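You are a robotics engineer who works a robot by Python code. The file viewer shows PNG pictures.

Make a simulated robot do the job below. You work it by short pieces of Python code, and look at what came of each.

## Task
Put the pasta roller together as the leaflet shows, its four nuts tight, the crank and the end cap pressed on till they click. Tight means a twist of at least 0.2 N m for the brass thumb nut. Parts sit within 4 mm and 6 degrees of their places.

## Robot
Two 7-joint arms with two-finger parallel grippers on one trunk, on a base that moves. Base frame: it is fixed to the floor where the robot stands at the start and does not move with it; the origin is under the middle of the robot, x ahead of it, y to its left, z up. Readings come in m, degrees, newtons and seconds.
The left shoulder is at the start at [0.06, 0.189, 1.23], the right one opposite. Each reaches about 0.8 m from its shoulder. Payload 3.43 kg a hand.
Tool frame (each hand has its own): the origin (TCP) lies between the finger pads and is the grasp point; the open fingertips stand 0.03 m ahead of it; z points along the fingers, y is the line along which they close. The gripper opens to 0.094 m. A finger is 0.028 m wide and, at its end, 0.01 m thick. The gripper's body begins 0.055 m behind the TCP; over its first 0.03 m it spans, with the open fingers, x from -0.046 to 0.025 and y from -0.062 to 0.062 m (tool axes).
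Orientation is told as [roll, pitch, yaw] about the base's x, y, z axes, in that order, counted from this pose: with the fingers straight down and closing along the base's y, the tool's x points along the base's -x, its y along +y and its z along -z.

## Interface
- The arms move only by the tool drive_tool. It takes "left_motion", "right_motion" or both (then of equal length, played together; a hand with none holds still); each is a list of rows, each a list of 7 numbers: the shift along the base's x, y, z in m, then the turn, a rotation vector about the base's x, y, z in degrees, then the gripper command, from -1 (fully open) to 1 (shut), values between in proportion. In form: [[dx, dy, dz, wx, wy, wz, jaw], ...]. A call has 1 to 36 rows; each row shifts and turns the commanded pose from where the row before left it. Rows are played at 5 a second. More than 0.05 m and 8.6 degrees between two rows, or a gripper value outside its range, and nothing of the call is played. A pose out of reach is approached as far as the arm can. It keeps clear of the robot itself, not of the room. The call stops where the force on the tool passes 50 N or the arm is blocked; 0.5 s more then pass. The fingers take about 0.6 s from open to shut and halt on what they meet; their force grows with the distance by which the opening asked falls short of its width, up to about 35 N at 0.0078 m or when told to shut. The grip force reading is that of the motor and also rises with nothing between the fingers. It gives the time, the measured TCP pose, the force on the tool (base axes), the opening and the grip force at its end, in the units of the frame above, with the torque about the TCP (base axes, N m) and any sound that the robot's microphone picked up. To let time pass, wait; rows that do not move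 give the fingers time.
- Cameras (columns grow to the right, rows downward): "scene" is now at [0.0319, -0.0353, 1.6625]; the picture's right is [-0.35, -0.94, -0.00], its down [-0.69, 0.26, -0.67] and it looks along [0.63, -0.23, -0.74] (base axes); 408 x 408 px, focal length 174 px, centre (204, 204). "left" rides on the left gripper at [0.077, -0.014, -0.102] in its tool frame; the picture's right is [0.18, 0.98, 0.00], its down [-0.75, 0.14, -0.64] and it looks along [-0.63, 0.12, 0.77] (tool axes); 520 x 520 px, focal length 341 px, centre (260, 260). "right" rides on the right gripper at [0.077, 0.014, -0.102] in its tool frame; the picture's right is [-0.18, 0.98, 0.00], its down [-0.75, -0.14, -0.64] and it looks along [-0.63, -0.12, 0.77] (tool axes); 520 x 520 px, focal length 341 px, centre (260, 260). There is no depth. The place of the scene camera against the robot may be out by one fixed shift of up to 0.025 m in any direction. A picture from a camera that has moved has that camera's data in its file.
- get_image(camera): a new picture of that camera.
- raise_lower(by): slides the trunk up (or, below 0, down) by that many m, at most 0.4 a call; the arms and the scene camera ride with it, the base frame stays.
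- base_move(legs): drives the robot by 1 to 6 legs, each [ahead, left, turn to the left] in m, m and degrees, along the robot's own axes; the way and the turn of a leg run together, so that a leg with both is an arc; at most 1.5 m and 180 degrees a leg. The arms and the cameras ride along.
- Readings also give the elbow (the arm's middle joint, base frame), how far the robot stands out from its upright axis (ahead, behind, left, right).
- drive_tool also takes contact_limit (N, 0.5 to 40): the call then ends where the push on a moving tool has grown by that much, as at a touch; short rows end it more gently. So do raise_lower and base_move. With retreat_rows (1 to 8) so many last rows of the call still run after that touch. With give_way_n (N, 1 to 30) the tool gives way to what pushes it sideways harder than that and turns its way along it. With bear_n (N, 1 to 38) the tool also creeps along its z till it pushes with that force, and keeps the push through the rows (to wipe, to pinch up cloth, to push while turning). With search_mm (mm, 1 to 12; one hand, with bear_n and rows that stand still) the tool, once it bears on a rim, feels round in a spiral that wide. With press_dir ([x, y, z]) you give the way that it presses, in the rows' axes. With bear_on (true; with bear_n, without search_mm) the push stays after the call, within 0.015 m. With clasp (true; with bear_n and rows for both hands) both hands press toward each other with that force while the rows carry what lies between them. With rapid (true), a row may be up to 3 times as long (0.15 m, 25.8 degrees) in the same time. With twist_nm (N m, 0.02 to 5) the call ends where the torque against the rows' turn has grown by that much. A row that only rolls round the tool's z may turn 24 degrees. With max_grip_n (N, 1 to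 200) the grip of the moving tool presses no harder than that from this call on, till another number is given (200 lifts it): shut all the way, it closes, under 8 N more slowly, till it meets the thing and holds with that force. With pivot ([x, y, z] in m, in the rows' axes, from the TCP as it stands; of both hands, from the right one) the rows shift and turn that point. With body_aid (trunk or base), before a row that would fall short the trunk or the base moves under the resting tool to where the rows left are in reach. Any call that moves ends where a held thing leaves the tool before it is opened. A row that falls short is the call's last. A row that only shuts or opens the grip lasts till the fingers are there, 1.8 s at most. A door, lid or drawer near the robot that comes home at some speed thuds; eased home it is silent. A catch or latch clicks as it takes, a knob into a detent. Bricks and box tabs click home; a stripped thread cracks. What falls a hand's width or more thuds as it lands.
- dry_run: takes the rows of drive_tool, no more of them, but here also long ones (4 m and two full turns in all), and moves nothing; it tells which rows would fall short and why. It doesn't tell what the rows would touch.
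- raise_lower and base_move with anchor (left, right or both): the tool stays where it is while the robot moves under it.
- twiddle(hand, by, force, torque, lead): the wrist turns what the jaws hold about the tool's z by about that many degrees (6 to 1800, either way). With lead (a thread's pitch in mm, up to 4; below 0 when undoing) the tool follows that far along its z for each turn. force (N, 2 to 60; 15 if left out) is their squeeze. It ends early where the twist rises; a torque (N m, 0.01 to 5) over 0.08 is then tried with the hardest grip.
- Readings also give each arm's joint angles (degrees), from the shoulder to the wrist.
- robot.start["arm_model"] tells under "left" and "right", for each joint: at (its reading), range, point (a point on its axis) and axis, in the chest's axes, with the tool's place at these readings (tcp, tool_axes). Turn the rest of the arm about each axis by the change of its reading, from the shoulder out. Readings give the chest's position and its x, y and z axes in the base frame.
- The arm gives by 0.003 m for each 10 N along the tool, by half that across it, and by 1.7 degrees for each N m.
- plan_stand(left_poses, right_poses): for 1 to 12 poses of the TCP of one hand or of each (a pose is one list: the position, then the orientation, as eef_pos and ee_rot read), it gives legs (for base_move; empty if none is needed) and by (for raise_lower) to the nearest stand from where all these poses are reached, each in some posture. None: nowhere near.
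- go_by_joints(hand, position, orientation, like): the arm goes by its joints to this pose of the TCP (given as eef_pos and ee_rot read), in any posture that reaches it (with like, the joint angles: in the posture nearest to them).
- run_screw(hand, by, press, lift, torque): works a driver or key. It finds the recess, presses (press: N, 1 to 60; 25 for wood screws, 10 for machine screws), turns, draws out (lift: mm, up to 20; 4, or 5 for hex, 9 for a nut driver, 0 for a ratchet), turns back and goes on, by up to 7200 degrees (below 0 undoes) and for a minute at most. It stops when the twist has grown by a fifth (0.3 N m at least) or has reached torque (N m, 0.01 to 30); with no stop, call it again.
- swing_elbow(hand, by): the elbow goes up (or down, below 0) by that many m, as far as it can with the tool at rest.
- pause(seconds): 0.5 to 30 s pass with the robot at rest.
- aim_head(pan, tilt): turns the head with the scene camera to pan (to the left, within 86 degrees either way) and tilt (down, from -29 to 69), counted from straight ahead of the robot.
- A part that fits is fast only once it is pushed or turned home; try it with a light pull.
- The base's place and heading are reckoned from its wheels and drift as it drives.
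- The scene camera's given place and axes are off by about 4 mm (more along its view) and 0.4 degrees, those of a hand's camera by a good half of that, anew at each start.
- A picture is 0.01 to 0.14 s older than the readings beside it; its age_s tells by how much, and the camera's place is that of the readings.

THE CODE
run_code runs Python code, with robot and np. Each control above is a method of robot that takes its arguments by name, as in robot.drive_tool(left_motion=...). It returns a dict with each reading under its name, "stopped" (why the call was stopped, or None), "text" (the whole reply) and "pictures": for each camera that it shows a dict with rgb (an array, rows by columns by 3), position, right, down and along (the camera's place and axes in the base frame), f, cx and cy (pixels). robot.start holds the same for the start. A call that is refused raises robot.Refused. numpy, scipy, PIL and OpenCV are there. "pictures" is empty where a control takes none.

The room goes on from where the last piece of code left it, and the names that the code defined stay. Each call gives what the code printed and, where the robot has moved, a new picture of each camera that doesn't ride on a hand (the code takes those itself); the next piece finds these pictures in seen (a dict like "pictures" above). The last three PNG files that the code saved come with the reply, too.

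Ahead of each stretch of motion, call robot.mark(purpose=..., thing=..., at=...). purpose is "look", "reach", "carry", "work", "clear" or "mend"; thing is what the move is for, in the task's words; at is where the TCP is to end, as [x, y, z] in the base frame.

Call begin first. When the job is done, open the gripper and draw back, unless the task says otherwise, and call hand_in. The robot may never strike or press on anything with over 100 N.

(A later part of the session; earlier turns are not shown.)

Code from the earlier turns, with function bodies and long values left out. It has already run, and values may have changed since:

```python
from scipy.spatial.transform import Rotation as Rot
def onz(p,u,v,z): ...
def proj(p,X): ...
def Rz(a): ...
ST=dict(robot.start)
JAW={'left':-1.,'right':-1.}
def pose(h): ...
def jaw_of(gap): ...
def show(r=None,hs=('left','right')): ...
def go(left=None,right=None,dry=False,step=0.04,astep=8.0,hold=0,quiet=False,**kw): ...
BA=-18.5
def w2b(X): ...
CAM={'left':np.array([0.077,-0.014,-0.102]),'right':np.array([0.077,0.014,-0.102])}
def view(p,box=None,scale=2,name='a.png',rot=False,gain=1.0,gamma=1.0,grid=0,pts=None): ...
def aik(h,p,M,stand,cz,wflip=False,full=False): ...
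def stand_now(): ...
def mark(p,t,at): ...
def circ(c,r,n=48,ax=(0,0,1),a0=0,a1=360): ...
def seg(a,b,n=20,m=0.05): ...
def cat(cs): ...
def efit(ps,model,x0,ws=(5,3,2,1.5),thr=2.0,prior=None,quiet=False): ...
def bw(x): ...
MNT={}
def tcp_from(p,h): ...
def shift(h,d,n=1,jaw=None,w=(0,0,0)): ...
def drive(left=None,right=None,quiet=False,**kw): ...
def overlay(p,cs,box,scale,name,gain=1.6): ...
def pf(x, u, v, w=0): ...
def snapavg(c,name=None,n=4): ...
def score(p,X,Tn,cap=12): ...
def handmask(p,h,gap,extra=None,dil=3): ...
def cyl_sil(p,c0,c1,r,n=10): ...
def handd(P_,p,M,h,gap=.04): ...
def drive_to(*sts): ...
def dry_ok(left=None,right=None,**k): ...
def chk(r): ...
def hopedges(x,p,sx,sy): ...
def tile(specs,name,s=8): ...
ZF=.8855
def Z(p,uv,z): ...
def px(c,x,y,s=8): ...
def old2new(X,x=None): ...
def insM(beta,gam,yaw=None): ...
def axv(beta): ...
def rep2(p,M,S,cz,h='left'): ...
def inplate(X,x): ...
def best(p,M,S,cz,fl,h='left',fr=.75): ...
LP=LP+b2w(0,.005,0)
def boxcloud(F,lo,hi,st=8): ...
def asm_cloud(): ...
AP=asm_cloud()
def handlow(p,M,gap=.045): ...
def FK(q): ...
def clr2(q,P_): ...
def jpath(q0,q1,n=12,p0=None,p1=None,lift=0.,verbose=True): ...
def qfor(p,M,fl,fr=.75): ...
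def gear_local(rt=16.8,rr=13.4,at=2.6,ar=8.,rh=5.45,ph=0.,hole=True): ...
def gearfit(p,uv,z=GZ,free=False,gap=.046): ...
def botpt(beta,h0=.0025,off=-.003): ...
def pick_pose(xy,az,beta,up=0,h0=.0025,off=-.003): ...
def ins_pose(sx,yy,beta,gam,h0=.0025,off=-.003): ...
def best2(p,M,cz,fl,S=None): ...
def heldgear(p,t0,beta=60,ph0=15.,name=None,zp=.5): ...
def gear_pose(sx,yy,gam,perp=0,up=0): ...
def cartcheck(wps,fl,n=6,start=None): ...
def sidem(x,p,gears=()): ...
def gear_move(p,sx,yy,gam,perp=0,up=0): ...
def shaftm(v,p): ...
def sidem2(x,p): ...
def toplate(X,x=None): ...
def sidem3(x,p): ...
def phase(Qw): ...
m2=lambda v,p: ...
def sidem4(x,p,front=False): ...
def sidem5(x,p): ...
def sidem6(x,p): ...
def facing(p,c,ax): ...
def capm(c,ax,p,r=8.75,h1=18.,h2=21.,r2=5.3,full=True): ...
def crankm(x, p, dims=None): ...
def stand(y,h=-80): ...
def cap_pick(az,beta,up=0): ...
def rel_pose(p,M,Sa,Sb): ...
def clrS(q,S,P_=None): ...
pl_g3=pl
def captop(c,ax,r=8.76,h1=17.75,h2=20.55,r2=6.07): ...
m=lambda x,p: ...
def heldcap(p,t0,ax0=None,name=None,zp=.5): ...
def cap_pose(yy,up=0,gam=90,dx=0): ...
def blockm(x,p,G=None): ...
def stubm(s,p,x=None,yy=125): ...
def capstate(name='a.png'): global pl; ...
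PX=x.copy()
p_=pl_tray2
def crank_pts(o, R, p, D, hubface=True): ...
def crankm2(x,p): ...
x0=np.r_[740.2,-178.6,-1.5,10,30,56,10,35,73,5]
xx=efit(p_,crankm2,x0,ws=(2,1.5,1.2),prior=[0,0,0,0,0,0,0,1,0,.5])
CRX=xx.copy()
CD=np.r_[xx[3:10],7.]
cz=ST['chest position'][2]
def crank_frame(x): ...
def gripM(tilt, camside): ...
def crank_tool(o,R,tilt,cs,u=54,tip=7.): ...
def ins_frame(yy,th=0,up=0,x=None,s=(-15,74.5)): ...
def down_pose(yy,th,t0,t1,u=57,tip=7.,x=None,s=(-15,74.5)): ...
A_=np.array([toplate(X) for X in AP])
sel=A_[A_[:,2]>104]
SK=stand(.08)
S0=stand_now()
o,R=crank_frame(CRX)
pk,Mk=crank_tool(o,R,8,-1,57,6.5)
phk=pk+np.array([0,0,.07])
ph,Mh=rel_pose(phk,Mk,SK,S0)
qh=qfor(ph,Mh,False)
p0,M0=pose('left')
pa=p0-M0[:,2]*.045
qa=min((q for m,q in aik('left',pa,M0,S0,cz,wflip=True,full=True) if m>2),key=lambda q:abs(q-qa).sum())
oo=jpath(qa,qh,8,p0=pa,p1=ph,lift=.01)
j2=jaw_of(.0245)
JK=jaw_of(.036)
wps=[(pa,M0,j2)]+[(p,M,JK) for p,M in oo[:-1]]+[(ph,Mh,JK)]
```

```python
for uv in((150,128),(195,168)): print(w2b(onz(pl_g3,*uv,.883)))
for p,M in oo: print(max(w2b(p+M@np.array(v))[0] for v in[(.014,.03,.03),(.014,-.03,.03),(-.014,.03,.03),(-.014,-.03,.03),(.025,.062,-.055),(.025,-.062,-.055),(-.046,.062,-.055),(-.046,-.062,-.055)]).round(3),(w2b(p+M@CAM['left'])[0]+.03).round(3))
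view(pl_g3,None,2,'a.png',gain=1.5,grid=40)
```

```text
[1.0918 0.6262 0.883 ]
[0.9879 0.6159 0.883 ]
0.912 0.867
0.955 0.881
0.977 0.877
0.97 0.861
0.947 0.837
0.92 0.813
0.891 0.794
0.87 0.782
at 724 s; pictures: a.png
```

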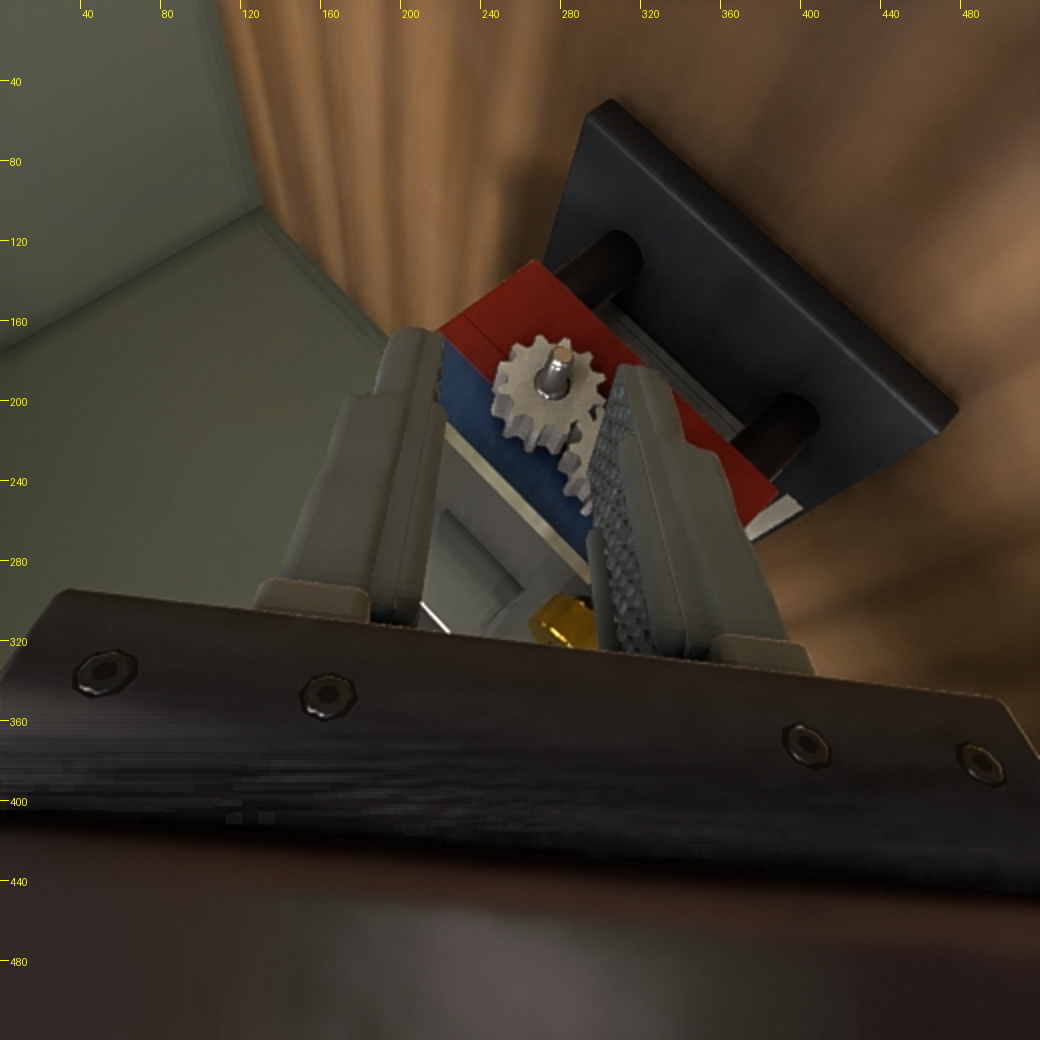

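```python
mark('clear','end cap',pa)
r=chk(drive(left=shift('left',[0,0,0],3,jaw=j2)+shift('left',-M0[:,2]*.015,1,jaw=j2)+shift('left',-M0[:,2]*.03,1,jaw=j2)));print('heard',r.get('heard'))
pl=snapavg('left');view(pl,(150,40,400,290),4.2,'a.png',gain=1.7,grid=20);pl_cap2=pl
```

```text
t 725.5 stopped: None
  left [0.8486 0.025  1.0145] [ -0.1 -45.1  68.8] F [-0.4, 0.5, 1.2] T [-0.01, -0.01, -0.01] gap 0.0244 gf 0.1 q [59.6, 67.9, -1.1, 91.6, 124.3, -54.7, -25.2]
  > left joints allow a turn about the tool's z of: [140.0, -200.0]
  > stops so far: 3, the hardest at 61 N
heard None
at 726 s; pictures: scene, a.png
```

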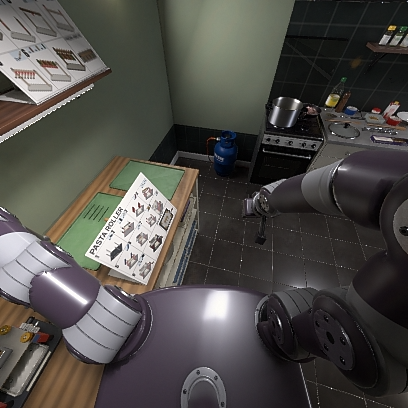

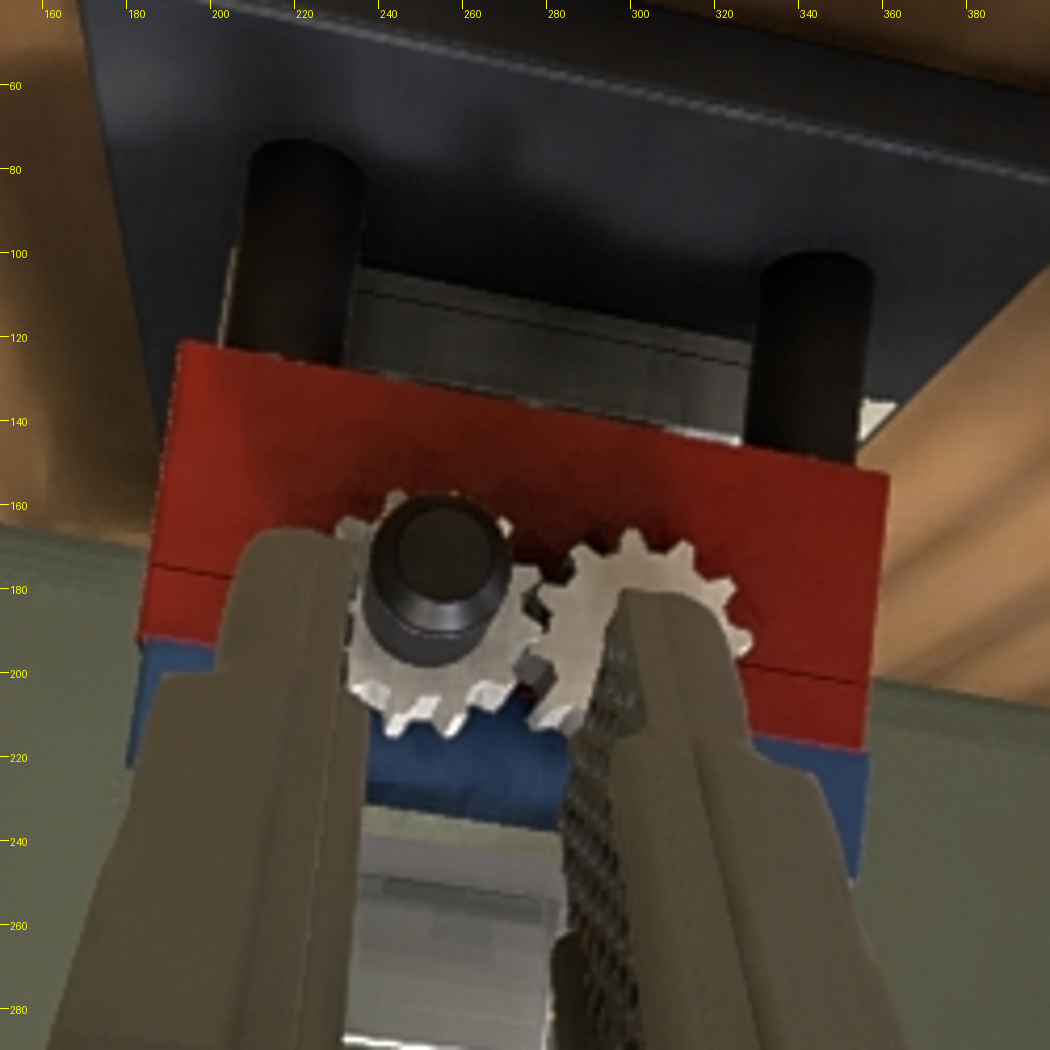

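```python
handmask(pl,'left',.025,dil=1);x=efit(pl,blockm,PX,ws=(5,3,2,1.5));PX=x.copy()
p0,M0=pose('left');oo=jpath(ST['left_joint angles'],qh,8,p0=p0,p1=ph,lift=.01,verbose=False)
wps=[(p,M,JK) for p,M in oo[:-1]]+[(ph,Mh,JK)]
assert dry_ok(left=wps,step=.045,astep=8.4)
mark('reach','crank',phk)
r=chk(go(left=wps,step=.045,astep=8.4));c_=clr2(ST['left_joint angles'],LP);print(c_)
assert clrS(ST['left_joint angles'],SK)>.08
r=drive_to(SK);show(r,['left'])
pl=snapavg('left');handmask(pl,'left',.036,dil=1);overlay(pl,crank_pts(*crank_frame(CRX),pl,CD),(0,0,520,400),2.2,'a.png',1.2)
```

```text
fit [791.7  473.09  -2.72 893.97] n 156 / 182 inl 137 med 0.15
18 rows; every row is in reach
t 729.7 stopped: None
  left [ 0.8136 -0.1402  0.9873] [  0.1   7.9 -20.5] F [-0.2, 0.2, 0.0] T [0.0, 0.0, -0.02] gap 0.0362 gf 0.1 q [59.3, 74.1, -10.1, 79.8, 3.6, 43.7, 16.2]
  > left joints allow a turn about the tool's z of: [180.0, -150.0]
  > stops so far: 3, the hardest at 61 N
0.16706564287780618
base None [  0.1655   0.0894 -80.1   ]
t 732.1 stopped: None
  left [ 0.7237 -0.3636  0.9863] [  0.2   8.  -20.4] F [0.3, 0.2, 0.0] T [-0.01, 0.0, -0.02] gap 0.0362 gf 0.1 q [59.3, 74.2, -10.2, 79.7, 3.5, 43.9, 16.4]
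  > stops so far: 3, the hardest at 61 N
at 732 s; pictures: scene, a.png
```

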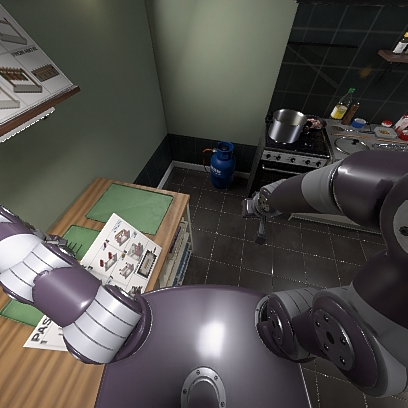

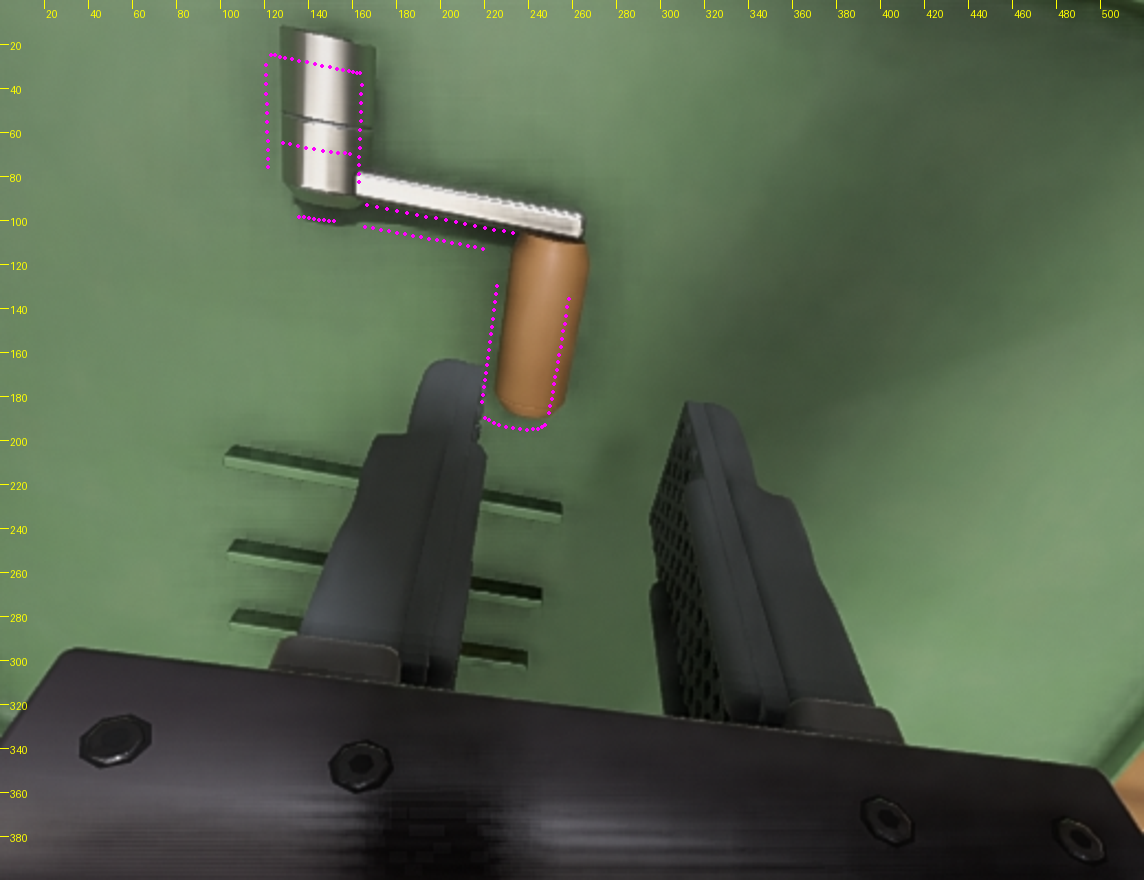

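```python
def crankm3(x,p): return crank_pts(bw([x[0],x[1],x[3]]),Rz(BA+x[2]),p,CD)
c=w2b(onz(pl,149,16,ZF+.019))*1000;print(c)
xk=efit(pl,crankm3,[CRX[0]-6,CRX[1]+3.5,CRX[2],ZF*1000+9.6],ws=(3,2,1.5,1.2),prior=[0,0,0,.5]);overlay(pl,crankm3(xk,pl),(110,0,310,200),5.5,'a.png',1.2)
v=efit(pl,lambda v,p:crank_pts(bw([v[0],v[1],xk[3]]),Rz(BA+v[2]),p,np.r_[v[3:],7.]),np.r_[xk[:3],CD[:7]],ws=(1.5,1.2),prior=[0,0,0,0,0,0,0,1,0,0])
def camof(p,M): 
    Rc=M@MNT['left'][1];return dict(position=p+M@MNT['left'][0],right=Rc[:,0],down=Rc[:,1],along=Rc[:,2],f=pl['f'],cx=pl['cx'],cy=pl['cy'])
a,B=tcp_from(pl,'left');print(np.allclose(camof(a,B)['right'],pl['right'],atol=1e-3))
for tilt,u in((8,57),(8,50),(12,50)):
  for yy,up in((132,0),(140,20),(113,0)):
    p,M=crank_tool(*ins_frame(yy,0,up),tilt,-1,u,6.5);cm=camof(p,M)
    print(tilt,u,yy,up,[np.round(proj(cm,pf(PX,*q))).tolist() for q in((-15,-yy,74.5+up),(-15,-126,74.5),(-15,-109,74.5),(15,-133,74.5),(15,-109,74.5),(56,-95.6,80),(56,-95.6,36),(75,-120,0),(-75,-120,0))])
```

```text
[ 734.4265 -172.8036  904.5   ]
   fit [ 733.72 -174.85   -1.09  895.02] n 116 / 134 inl 105 med 0.18
   fit [ 734.12 -174.81   -1.58   10.12   29.87   55.78    9.48   35.     73.06    4.94] n 119 / 134 inl 109 med 0.13
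True
8 57 132 0 [[124.0, 25.0], [123.0, 3.0], [122.0, -69.0], [215.0, 49.0], [224.0, -43.0], [374.0, -73.0], [339.0, -40.0], [344.0, 44.0], [42.0, -25.0]]
8 57 140 20 [[124.0, 25.0], [141.0, -19.0], [141.0, -84.0], [222.0, 24.0], [231.0, -61.0], [364.0, -88.0], [335.0, -54.0], [340.0, 28.0], [60.0, -38.0]]
8 57 113 0 [[124.0, 25.0], [125.0, 70.0], [124.0, 11.0], [209.0, 109.0], [217.0, 31.0], [352.0, 9.0], [326.0, 19.0], [334.0, 84.0], [48.0, 23.0]]
8 50 132 0 [[124.0, 50.0], [124.0, 29.0], [123.0, -38.0], [213.0, 72.0], [222.0, -14.0], [365.0, -41.0], [334.0, -17.0], [340.0, 59.0], [44.0, -6.0]]
8 50 140 20 [[124.0, 50.0], [141.0, 5.0], [141.0, -56.0], [220.0, 46.0], [228.0, -34.0], [356.0, -59.0], [330.0, -33.0], [337.0, 42.0], [61.0, -20.0]]
8 50 113 0 [[124.0, 50.0], [125.0, 92.0], [124.0, 36.0], [207.0, 128.0], [215.0, 56.0], [345.0, 35.0], [321.0, 38.0], [330.0, 98.0], [49.0, 40.0]]
12 50 132 0 [[128.0, 50.0], [128.0, 30.0], [129.0, -34.0], [214.0, 71.0], [223.0, -11.0], [359.0, -37.0], [329.0, -6.0], [335.0, 70.0], [51.0, 8.0]]
12 50 140 20 [[128.0, 50.0], [144.0, 12.0], [146.0, -46.0], [221.0, 50.0], [229.0, -25.0], [350.0, -49.0], [324.0, -18.0], [331.0, 55.0], [68.0, -3.0]]
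12 50 113 0 [[128.0, 50.0], [128.0, 91.0], [128.0, 37.0], [208.0, 127.0], [216.0, 55.0], [342.0, 35.0], [317.0, 46.0], [326.0, 106.0], [54.0, 51.0]]
at 732 s; pictures: a.png
```

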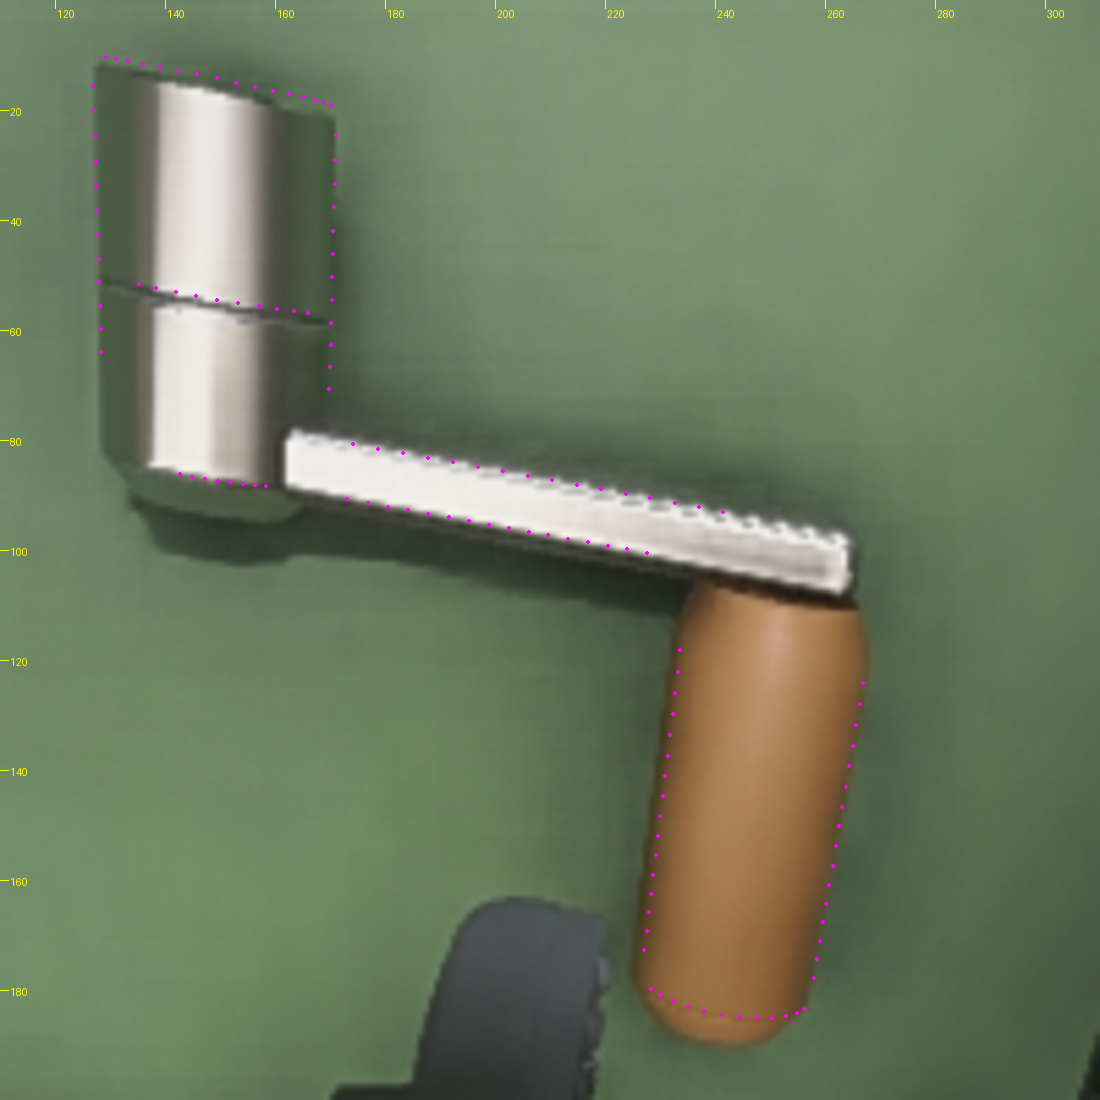

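```python
CD=np.array([10.1,30.,55.7,9.5,35,73.2,4.9,7.]);xk=efit(pl,crankm3,[734.1,-174.8,-1.5,895.],ws=(1.5,1.2),prior=[0,0,0,.5])
o,R=bw([xk[0],xk[1],ZF*1000+9.3]),Rz(BA+xk[2]);UG=50.5
pk,Mk=crank_tool(o,R,8,-1,UG,6.5);a,B=tcp_from(pl,'left');pk=pk-Mk@np.array([0,.0006,0])
d=pk-a;w=np.degrees(Rot.from_matrix(Mk@B.T).as_rotvec());print(d,w,best2(pk,Mk,cz,False))
mark('reach','crank',pose('left')[0]+d)
chk(drive(left=shift('left',d+np.array([0,0,.022]),3,w=w),quiet=True))
r=drive(left=shift('left',[0,0,-.022],5),contact_limit=5)
pl=snapavg('left');handmask(pl,'left',.036,dil=1)
xk2=efit(pl,crankm3,xk,ws=(4,3,2,1.5,1.2),prior=[0,0,0,.2]);overlay(pl,crankm3(xk2,pl),(60,0,380,300),3.6,'a.png',1.2)
a,B=tcp_from(pl,'left');o2,R2=bw([xk2[0],xk2[1],xk2[3]]),Rz(BA+xk2[2]);print(B.T@(o2+R2@[UG/1000,CD[2]/1000,0]-a),Mk.T@(o+R@[UG/1000,CD[2]/1000,0]-pk),np.degrees(Rot.from_matrix(R2@gripM(8,-1)@B.T).as_rotvec()))
```

```text
fit [ 734.06 -174.86   -1.45  894.87] n 121 / 134 inl 107 med 0.14
[-0.0143 -0.0027 -0.0678] [-0.276   0.1308  0.6162] ([(0.1, 7), (0.116, 12), (0.122, 6)], [58, 71, 19, 55, 4, 43, 17])
t 734.6 stopped: None
  left [ 0.7092 -0.3671  0.9181] [ -0.1   8.1 -20. ] F [0.4, 0.8, -0.6] T [0.0, -0.01, -0.01] gap 0.0362 gf 0.0 q [58.1, 82.6, -7.7, 73.9, 4.8, 38.8, 16.7]
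  > left joints allow a turn about the tool's z of: [190.0, -150.0]
  > stops so far: 3, the hardest at 61 N
   fit [ 733.83 -175.13   -1.32  896.53] n 122 / 134 inl 104 med 0.2
[0.0004 0.001  0.0232] [0.     0.0006 0.0245] [ 0.0585 -0.0812  0.1963]
at 735 s; pictures: scene, a.png
```

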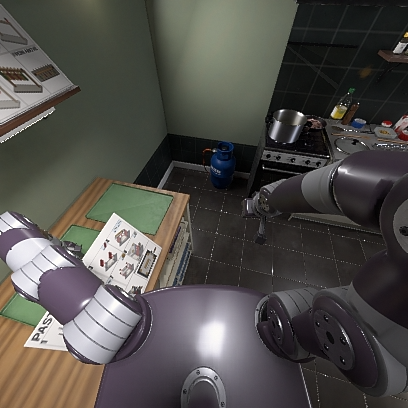

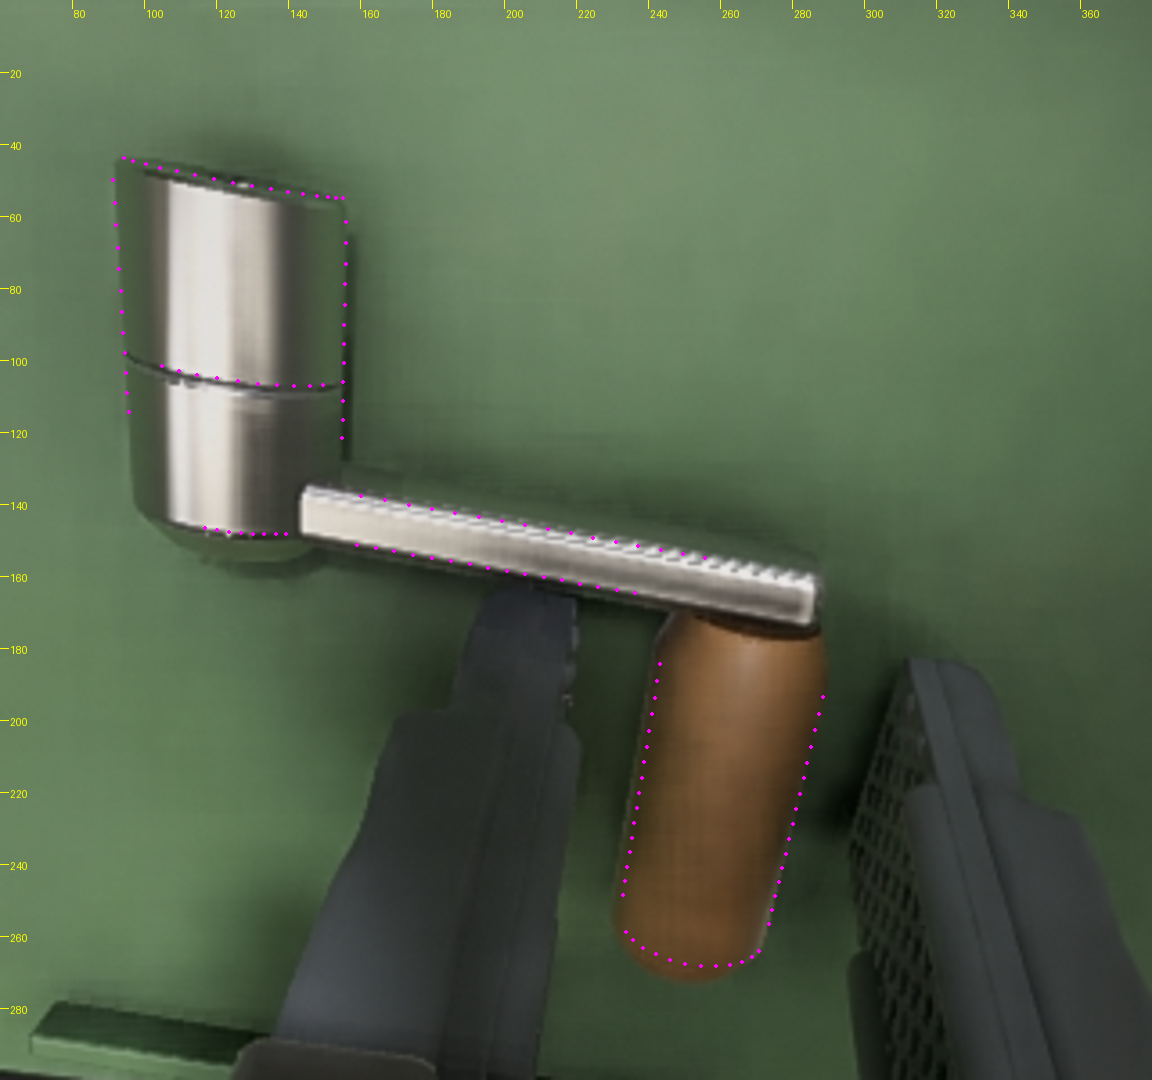

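```python
r=chk(drive(left=shift('left',[0,0,0],1,jaw=jaw_of(.026))+shift('left',[0,0,0],3,jaw=1.),max_grip_n=35))
pl_k0=snapavg('left')
def heldcrank(p,o0,R0_,name=None,prior=(0,1.,.5,.3,.3,.3)):
    """o0,R0_: crank frame in the tool; rotations about the grip centre"""
    a,B=tcp_from(p,'left');handmask(p,'left',.022,dil=1);g=np.array([UG,CD[2],0])/1000
    def pq(v): Q=R0_@Rot.from_rotvec(np.radians(v[3:6])).as_matrix();return o0+R0_@(g+v[:3]/1000)-Q@g,Q
    def m(v,p): t,Q=pq(v);return crank_pts(a+B@t,B@Q,p,CD)
    v=efit(p,m,np.zeros(6),ws=(3,2,1.5,1.2),prior=prior)
    if name: overlay(p,m(v,p),(60,0,380,300),3.6,name,1.3)
    return pq(v)+(v,)
oK0,RK0=B.T@(o2-a),B.T@R2
oK,RK,v=heldcrank(pl_k0,oK0,RK0)
pe,Me=crank_tool(*ins_frame(140,0,3),8,-1,UG,6.5);mark('carry','crank to the front stub',pe)
r=chk(drive(left=shift('left',[0,0,.012],1)+shift('left',[0,0,.058],2)))
pl=snapavg('left');oK1,RK1,v=heldcrank(pl,oK,RK,'a.png');print(oK,oK1)
```

```text
t 736.0 stopped: None
  left [ 0.7089 -0.367   0.9176] [  0.    8.2 -20. ] F [-0.2, 0.2, 0.1] T [0.0, -0.03, 0.04] gap 0.0188 gf 34.9 q [58.0, 82.7, -7.8, 73.7, 4.7, 39.1, 16.9]
  > left joints allow a turn about the tool's z of: [190.0, -150.0]
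  > stops so far: 3, the hardest at 61 N
   fit [-0.03 -0.08  0.    0.14 -0.6   0.43] n 91 / 134 inl 86 med 0.18
t 737.1 stopped: None
  left [ 0.711  -0.3664  0.9887] [  0.    8.1 -20. ] F [-0.1, -0.4, -0.7] T [0.0, -0.03, 0.02] gap 0.0188 gf 34.7 q [58.2, 71.9, -7.8, 81.4, 4.4, 42.0, 17.1]
  > left joints allow a turn about the tool's z of: [190.0, -150.0]
  > stops so far: 3, the hardest at 61 N
   fit [ 0.3  -0.22 -0.66 -0.47 -0.61 -0.02] n 90 / 134 inl 83 med 0.16
[ 0.0497 -0.0553  0.031 ] [ 0.0493 -0.0555  0.0317]
at 737 s; pictures: scene, a.png
```

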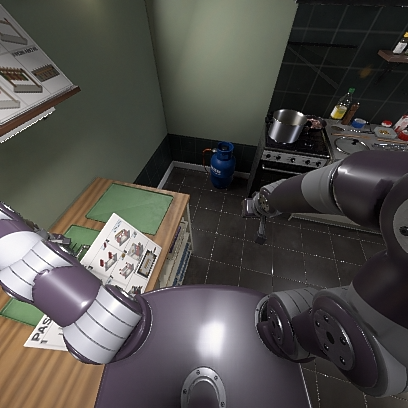

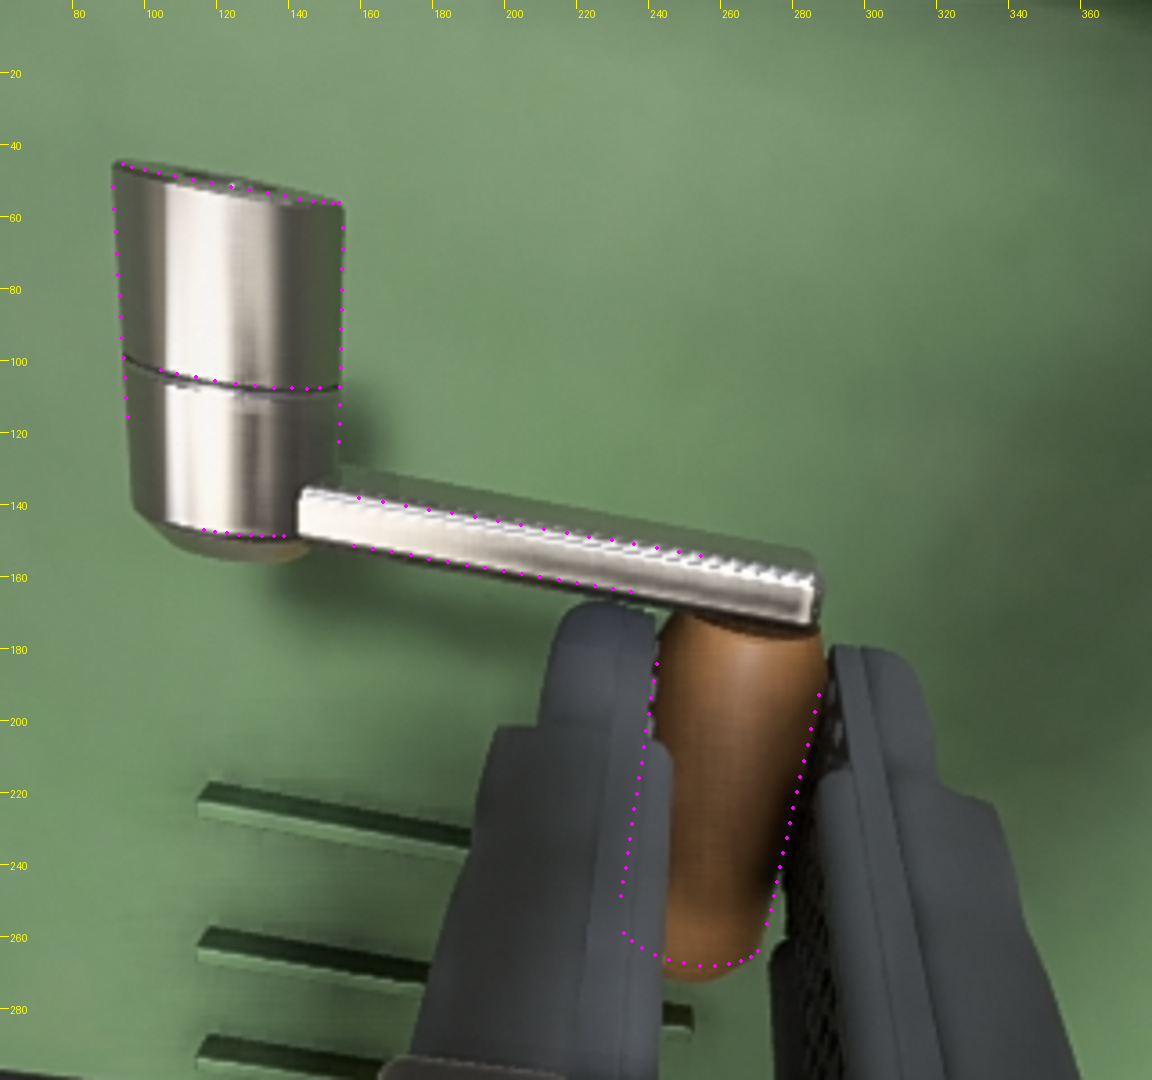

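```python
oK,RK=oK1,RK1
PXS=PX.copy();PX=PXS+np.array([xk[0]-CRX[0],xk[1]-CRX[1],0,0]);print(PX)
SF=np.array([-15.6,74.7])
def crank_target(yy,up=0,x=None,dx=0):
    o,R=ins_frame(yy,0,up,x,(SF[0]+dx,SF[1]));M=R@RK.T;return o-M@oK,M
pe,Me=crank_target(146,6)
cartcheck([(pe,Me)],False,8)
dry_ok(left=[(pe,Me,1.)],step=.035,astep=7)
```

```text
[785.9044 476.2742  -2.7177 893.9692]
   [ 0.794 -0.072  0.99 ] [63, 57, 23, 65, 1, 44, 4] arm-leaf 0.154 hand-leaf 0.084 hand-asm 0.364 low 0.958
   [ 0.797 -0.023  0.991] [68, 53, 28, 64, -3, 43, -10] arm-leaf 0.154 hand-leaf 0.086 hand-asm 0.316 low 0.959
   [0.8   0.027 0.992] [73, 51, 30, 65, -7, 41, -24] arm-leaf 0.154 hand-leaf 0.090 hand-asm 0.271 low 0.960
   [0.803 0.076 0.993] [79, 49, 33, 64, -10, 40, -38] arm-leaf 0.153 hand-leaf 0.097 hand-asm 0.231 low 0.961
   [0.806 0.126 0.995] [84, 48, 33, 64, -13, 38, -53] arm-leaf 0.151 hand-leaf 0.108 hand-asm 0.191 low 0.963
   [0.809 0.175 0.996] [90, 47, 38, 59, -15, 38, -69] arm-leaf 0.149 hand-leaf 0.120 hand-asm 0.147 low 0.964
   [0.812 0.225 0.997] [96, 51, 31, 62, -16, 35, -85] arm-leaf 0.153 hand-leaf 0.130 hand-asm 0.104 low 0.965
   [0.816 0.274 0.998] [102, 52, 31, 58, -14, 36, -103] arm-leaf 0.160 hand-leaf 0.135 hand-asm 0.055 low 0.966
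14 rows; every row is in reach
at 737 s; pictures: scene
```

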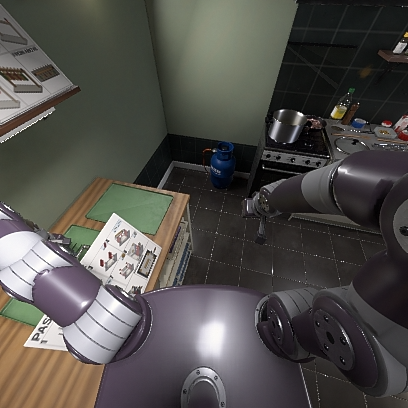

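```python
YP=pf(PX,0,1,0)-pf(PX,0,0,0);YP/=np.linalg.norm(YP);XP=np.cross(YP,[0,0,1.])
r=chk(go(left=[(pe-YP*.025,Me,1.),(pe-YP*.008,Me,1.),(pe,Me,1.)],step=.035,astep=7))
pl=snapavg('left');oK2,RK2,v=heldcrank(pl,oK,RK)
def topm(x,p,cap=None):
    F=lambda u,v,w:pf(x,u,v,w);cap=(14.3,133.8,74.7) if cap is None else cap
    return cat([seg(F(-72,-119.8,0),F(72,-119.8,0),40,0),seg(F(75,-116,0),F(75,-96,0),10,0),seg(F(-72,-120,-11),F(72,-120,-11),20,0)]+cyl_sil(p,F(cap[0],-cap[1]+20,cap[2]),F(cap[0],-cap[1]+3,cap[2]),.009,8)+[circ(F(cap[0],-cap[1],cap[2]),.0059,16,ax=YP)])
overlay(pl,topm(PX,pl),(0,0,520,330),2.2,'a.png',1.5)
```

```text
t 739.3 stopped: stopped in row 10 (left hand): the held thing left the tool; the commanded pose is now the measured one
  left [ 0.7927 -0.1682  0.995 ] [ -0.1   8.6 -73. ] F [0.5, -0.6, -0.6] T [-0.02, 0.01, 0.02] gap 0.0003 gf 25.3 q [81.0, 64.5, -2.5, 89.7, -12.4, 34.0, -44.5]
  > left joints allow a turn about the tool's z of: [120.0, -210.0]
  > stops so far: 3, the hardest at 61 N
  > stopped in row 10 (left hand): the held thing left the tool; the commanded pose is now the measured one
Traceback (most recent call last):
  File "code286", line 3, in <module>
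    r=chk(go(left=[(pe-YP*.025,Me,1.),(pe-YP*.008,Me,1.),(pe,Me,1.)],step=.035,astep=7))
  File "code186", line 3, in chk
    if r['stopped']: raise RuntimeError(r['stopped'])
                     ^^^^^^^^^^^^^^^^^^^^^^^^^^^^^^^^
RuntimeError: stopped in row 10 (left hand): the held thing left the tool; the commanded pose is now the measured one
at 739 s; pictures: scene
```

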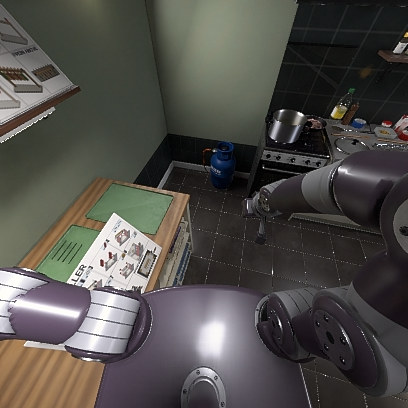

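```python
print(w2b(pose('left')[0]))
pl=snapavg('left');view(pl,None,2,'a.png',gain=1.3,grid=40)
ps=snapavg('scene');view(ps,(0,200,200,408),5,'b.png',gain=1.2,grid=20)
```

```text
[0.8051 0.092  0.995 ]
at 739 s; pictures: a.png, b.png
```

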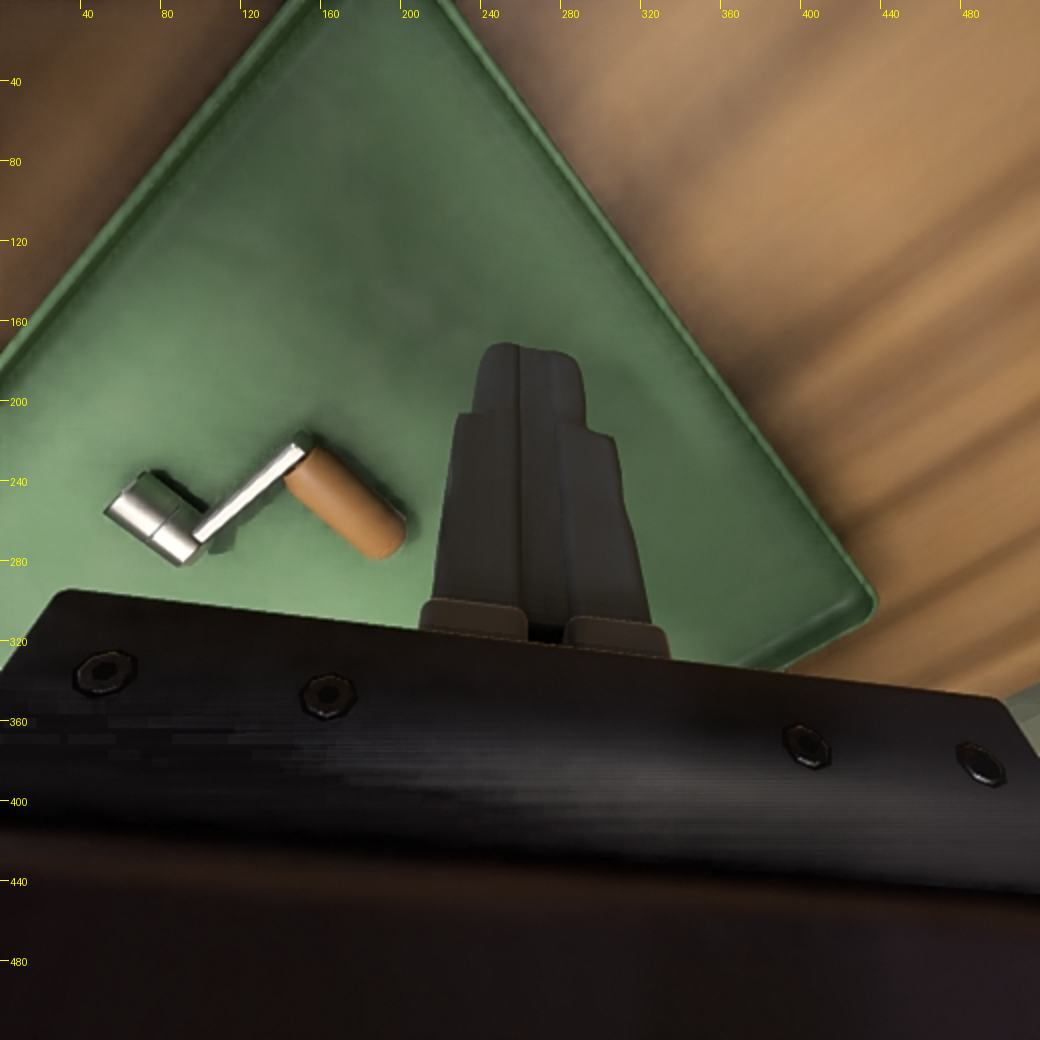

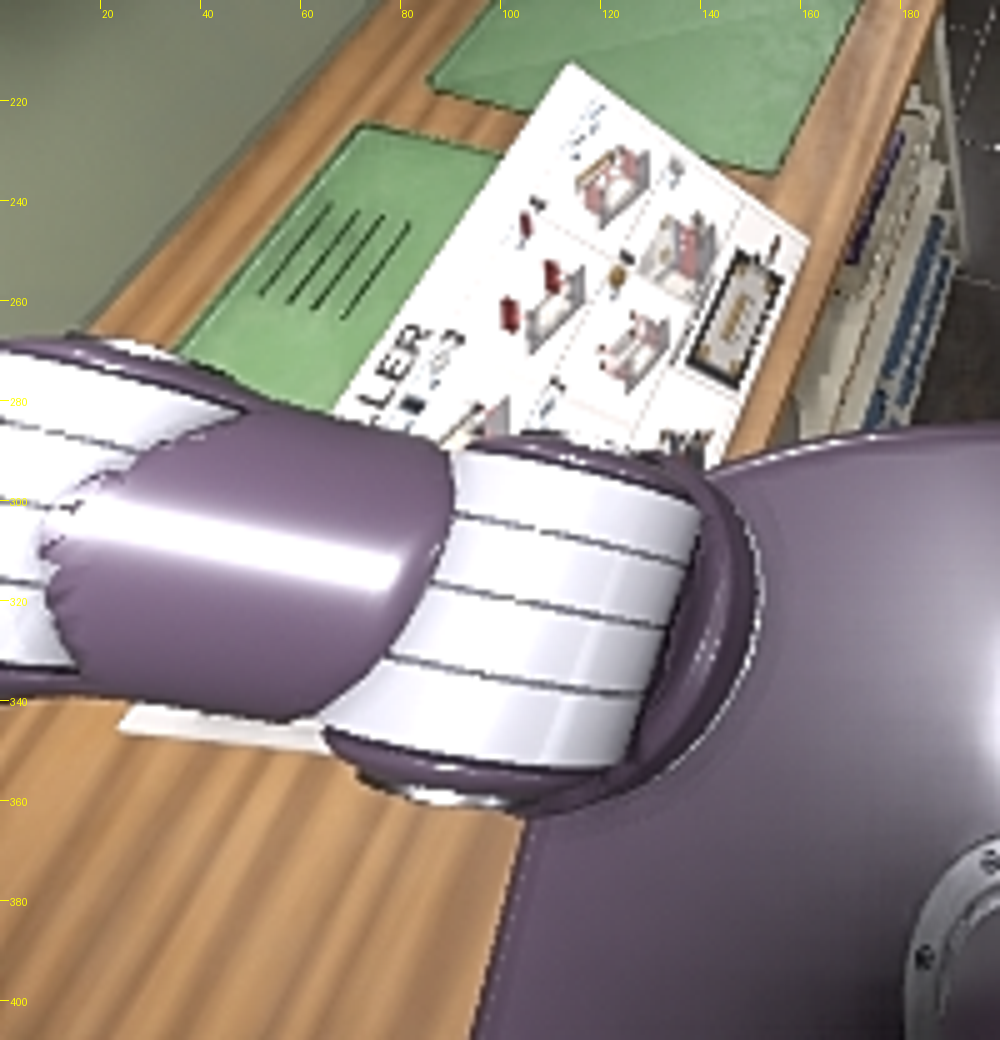

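```python
pl_drop=pl;handmask(pl,'left',.002,dil=1)
c0=w2b(onz(pl,62,247,ZF+.010))*1000;c1=w2b(onz(pl,152,232,ZF+.010))*1000;c2=w2b(onz(pl,195,271,ZF+.010))*1000;print(c0,c1,c2)
yaw=np.degrees(np.arctan2(*(c2-c1)[[1,0]]));print(yaw)
best=max(((dx,dy,da) for dx in range(-6,7,2) for dy in range(-6,7,2) for da in(-6,-3,0,3,6)),key=lambda t:score(pl,*crankm3([c0[0]+t[0],c0[1]+t[1],yaw+t[2],895.5],pl)));print(best)
xk=efit(pl,crankm3,[c0[0]+best[0],c0[1]+best[1],yaw+best[2],895.5],ws=(3,2,1.5,1.2),prior=[0,0,0,.5]);overlay(pl,crankm3(xk,pl),(40,200,220,300),6,'a.png',1.2)
o,R=bw([xk[0],xk[1],ZF*1000+10]),Rz(BA+xk[2])
for tilt in(0,4,20,30):
    p,M=crank_tool(o,R,tilt,-1,UG,9.3);print(tilt,w2b(p).round(3),best2(p,M,cz,False),{k:round(float(v),3) for k,v in handd(LP,p,M,'left').items()})
```

```text
[750.2775 -42.4055 895.5   ] [786.9755  11.6822 895.5   ] [828.54     8.1494 895.5   ]
-4.85824483699532
(0, 4, 3)
   fit [750.19 -37.32  -3.49 895.56] n 95 / 134 inl 73 med 0.33
0 [0.804 0.015 0.915] ([(0.095, 18), (0.115, 28), (0.125, 3)], [74, 58, 36, 59, 0, 27, 3]) {'fing': 0.134, 'body': 0.146, 'cam': 0.098}
4 [0.805 0.015 0.916] ([(0.097, 12), (0.122, 20), (0.133, 26)], [74, 60, 36, 53, 0, 35, 2]) {'fing': 0.133, 'body': 0.152, 'cam': 0.109}
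20 [0.812 0.015 0.918] None {'fing': 0.133, 'body': 0.175, 'cam': 0.148}
30 [0.817 0.014 0.918] None {'fing': 0.135, 'body': 0.189, 'cam': 0.17}
at 739 s; pictures: a.png
```

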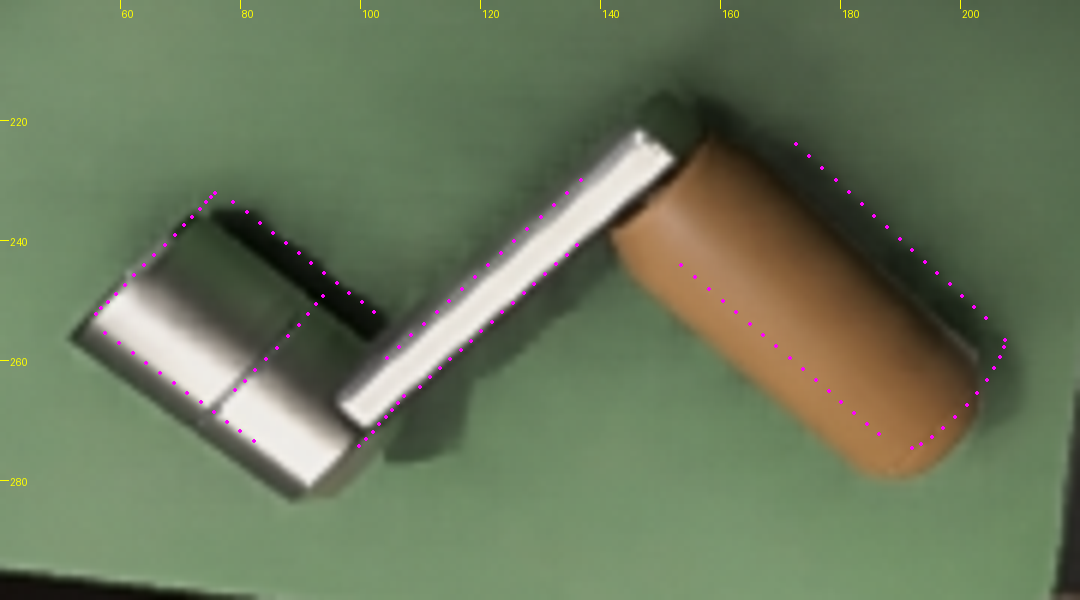

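```python
CD[3]=9.85
xk=efit(pl,crankm3,[750.0,-41.8,-3.5,895.5],ws=(2,1.5,1.2),prior=[0,0,0,.5]);overlay(pl,crankm3(xk,pl),(40,200,220,300),6,'b.png',1.2)
o,R=bw([xk[0],xk[1],ZF*1000+10]),Rz(BA+xk[2]);pk,Mk=crank_tool(o,R,0,-1,UG,9.3)
mark('mend','crank',pk)
p0,M0=pose('left');pm=(p0+pk+[0,0,.035])/2+[0,0,.012];Mm=Rot.from_rotvec(Rot.from_matrix(Mk@M0.T).as_rotvec()/2).as_matrix()@M0
r=chk(go(left=[(pm,Mm,JK),(pk+[0,0,.035],Mk,JK)],step=.03,astep=8))
pl=snapavg('left');handmask(pl,'left',.036,dil=1)
xk=efit(pl,crankm3,xk,ws=(4,3,2,1.5,1.2),prior=[0,0,0,.3]);overlay(pl,crankm3(xk,pl),(60,0,380,300),3.6,'a.png',1.2)
```

```text
fit [749.35 -41.59  -4.6  895.05] n 118 / 134 inl 95 med 0.16
t 741.4 stopped: None
  left [ 0.7641 -0.246   0.9485] [ -0.2   0.  -22.8] F [-0.3, 0.5, 0.3] T [-0.03, 0.01, 0.0] gap 0.0362 gf 0.1 q [73.3, 67.3, 1.7, 89.0, 0.2, 21.9, 2.5]
  > left joints allow a turn about the tool's z of: [170.0, -170.0]
  > stops so far: 3, the hardest at 61 N
   fit [749.41 -41.24  -3.83 894.28] n 119 / 134 inl 93 med 0.32
at 741 s; pictures: scene, b.png, a.png
```

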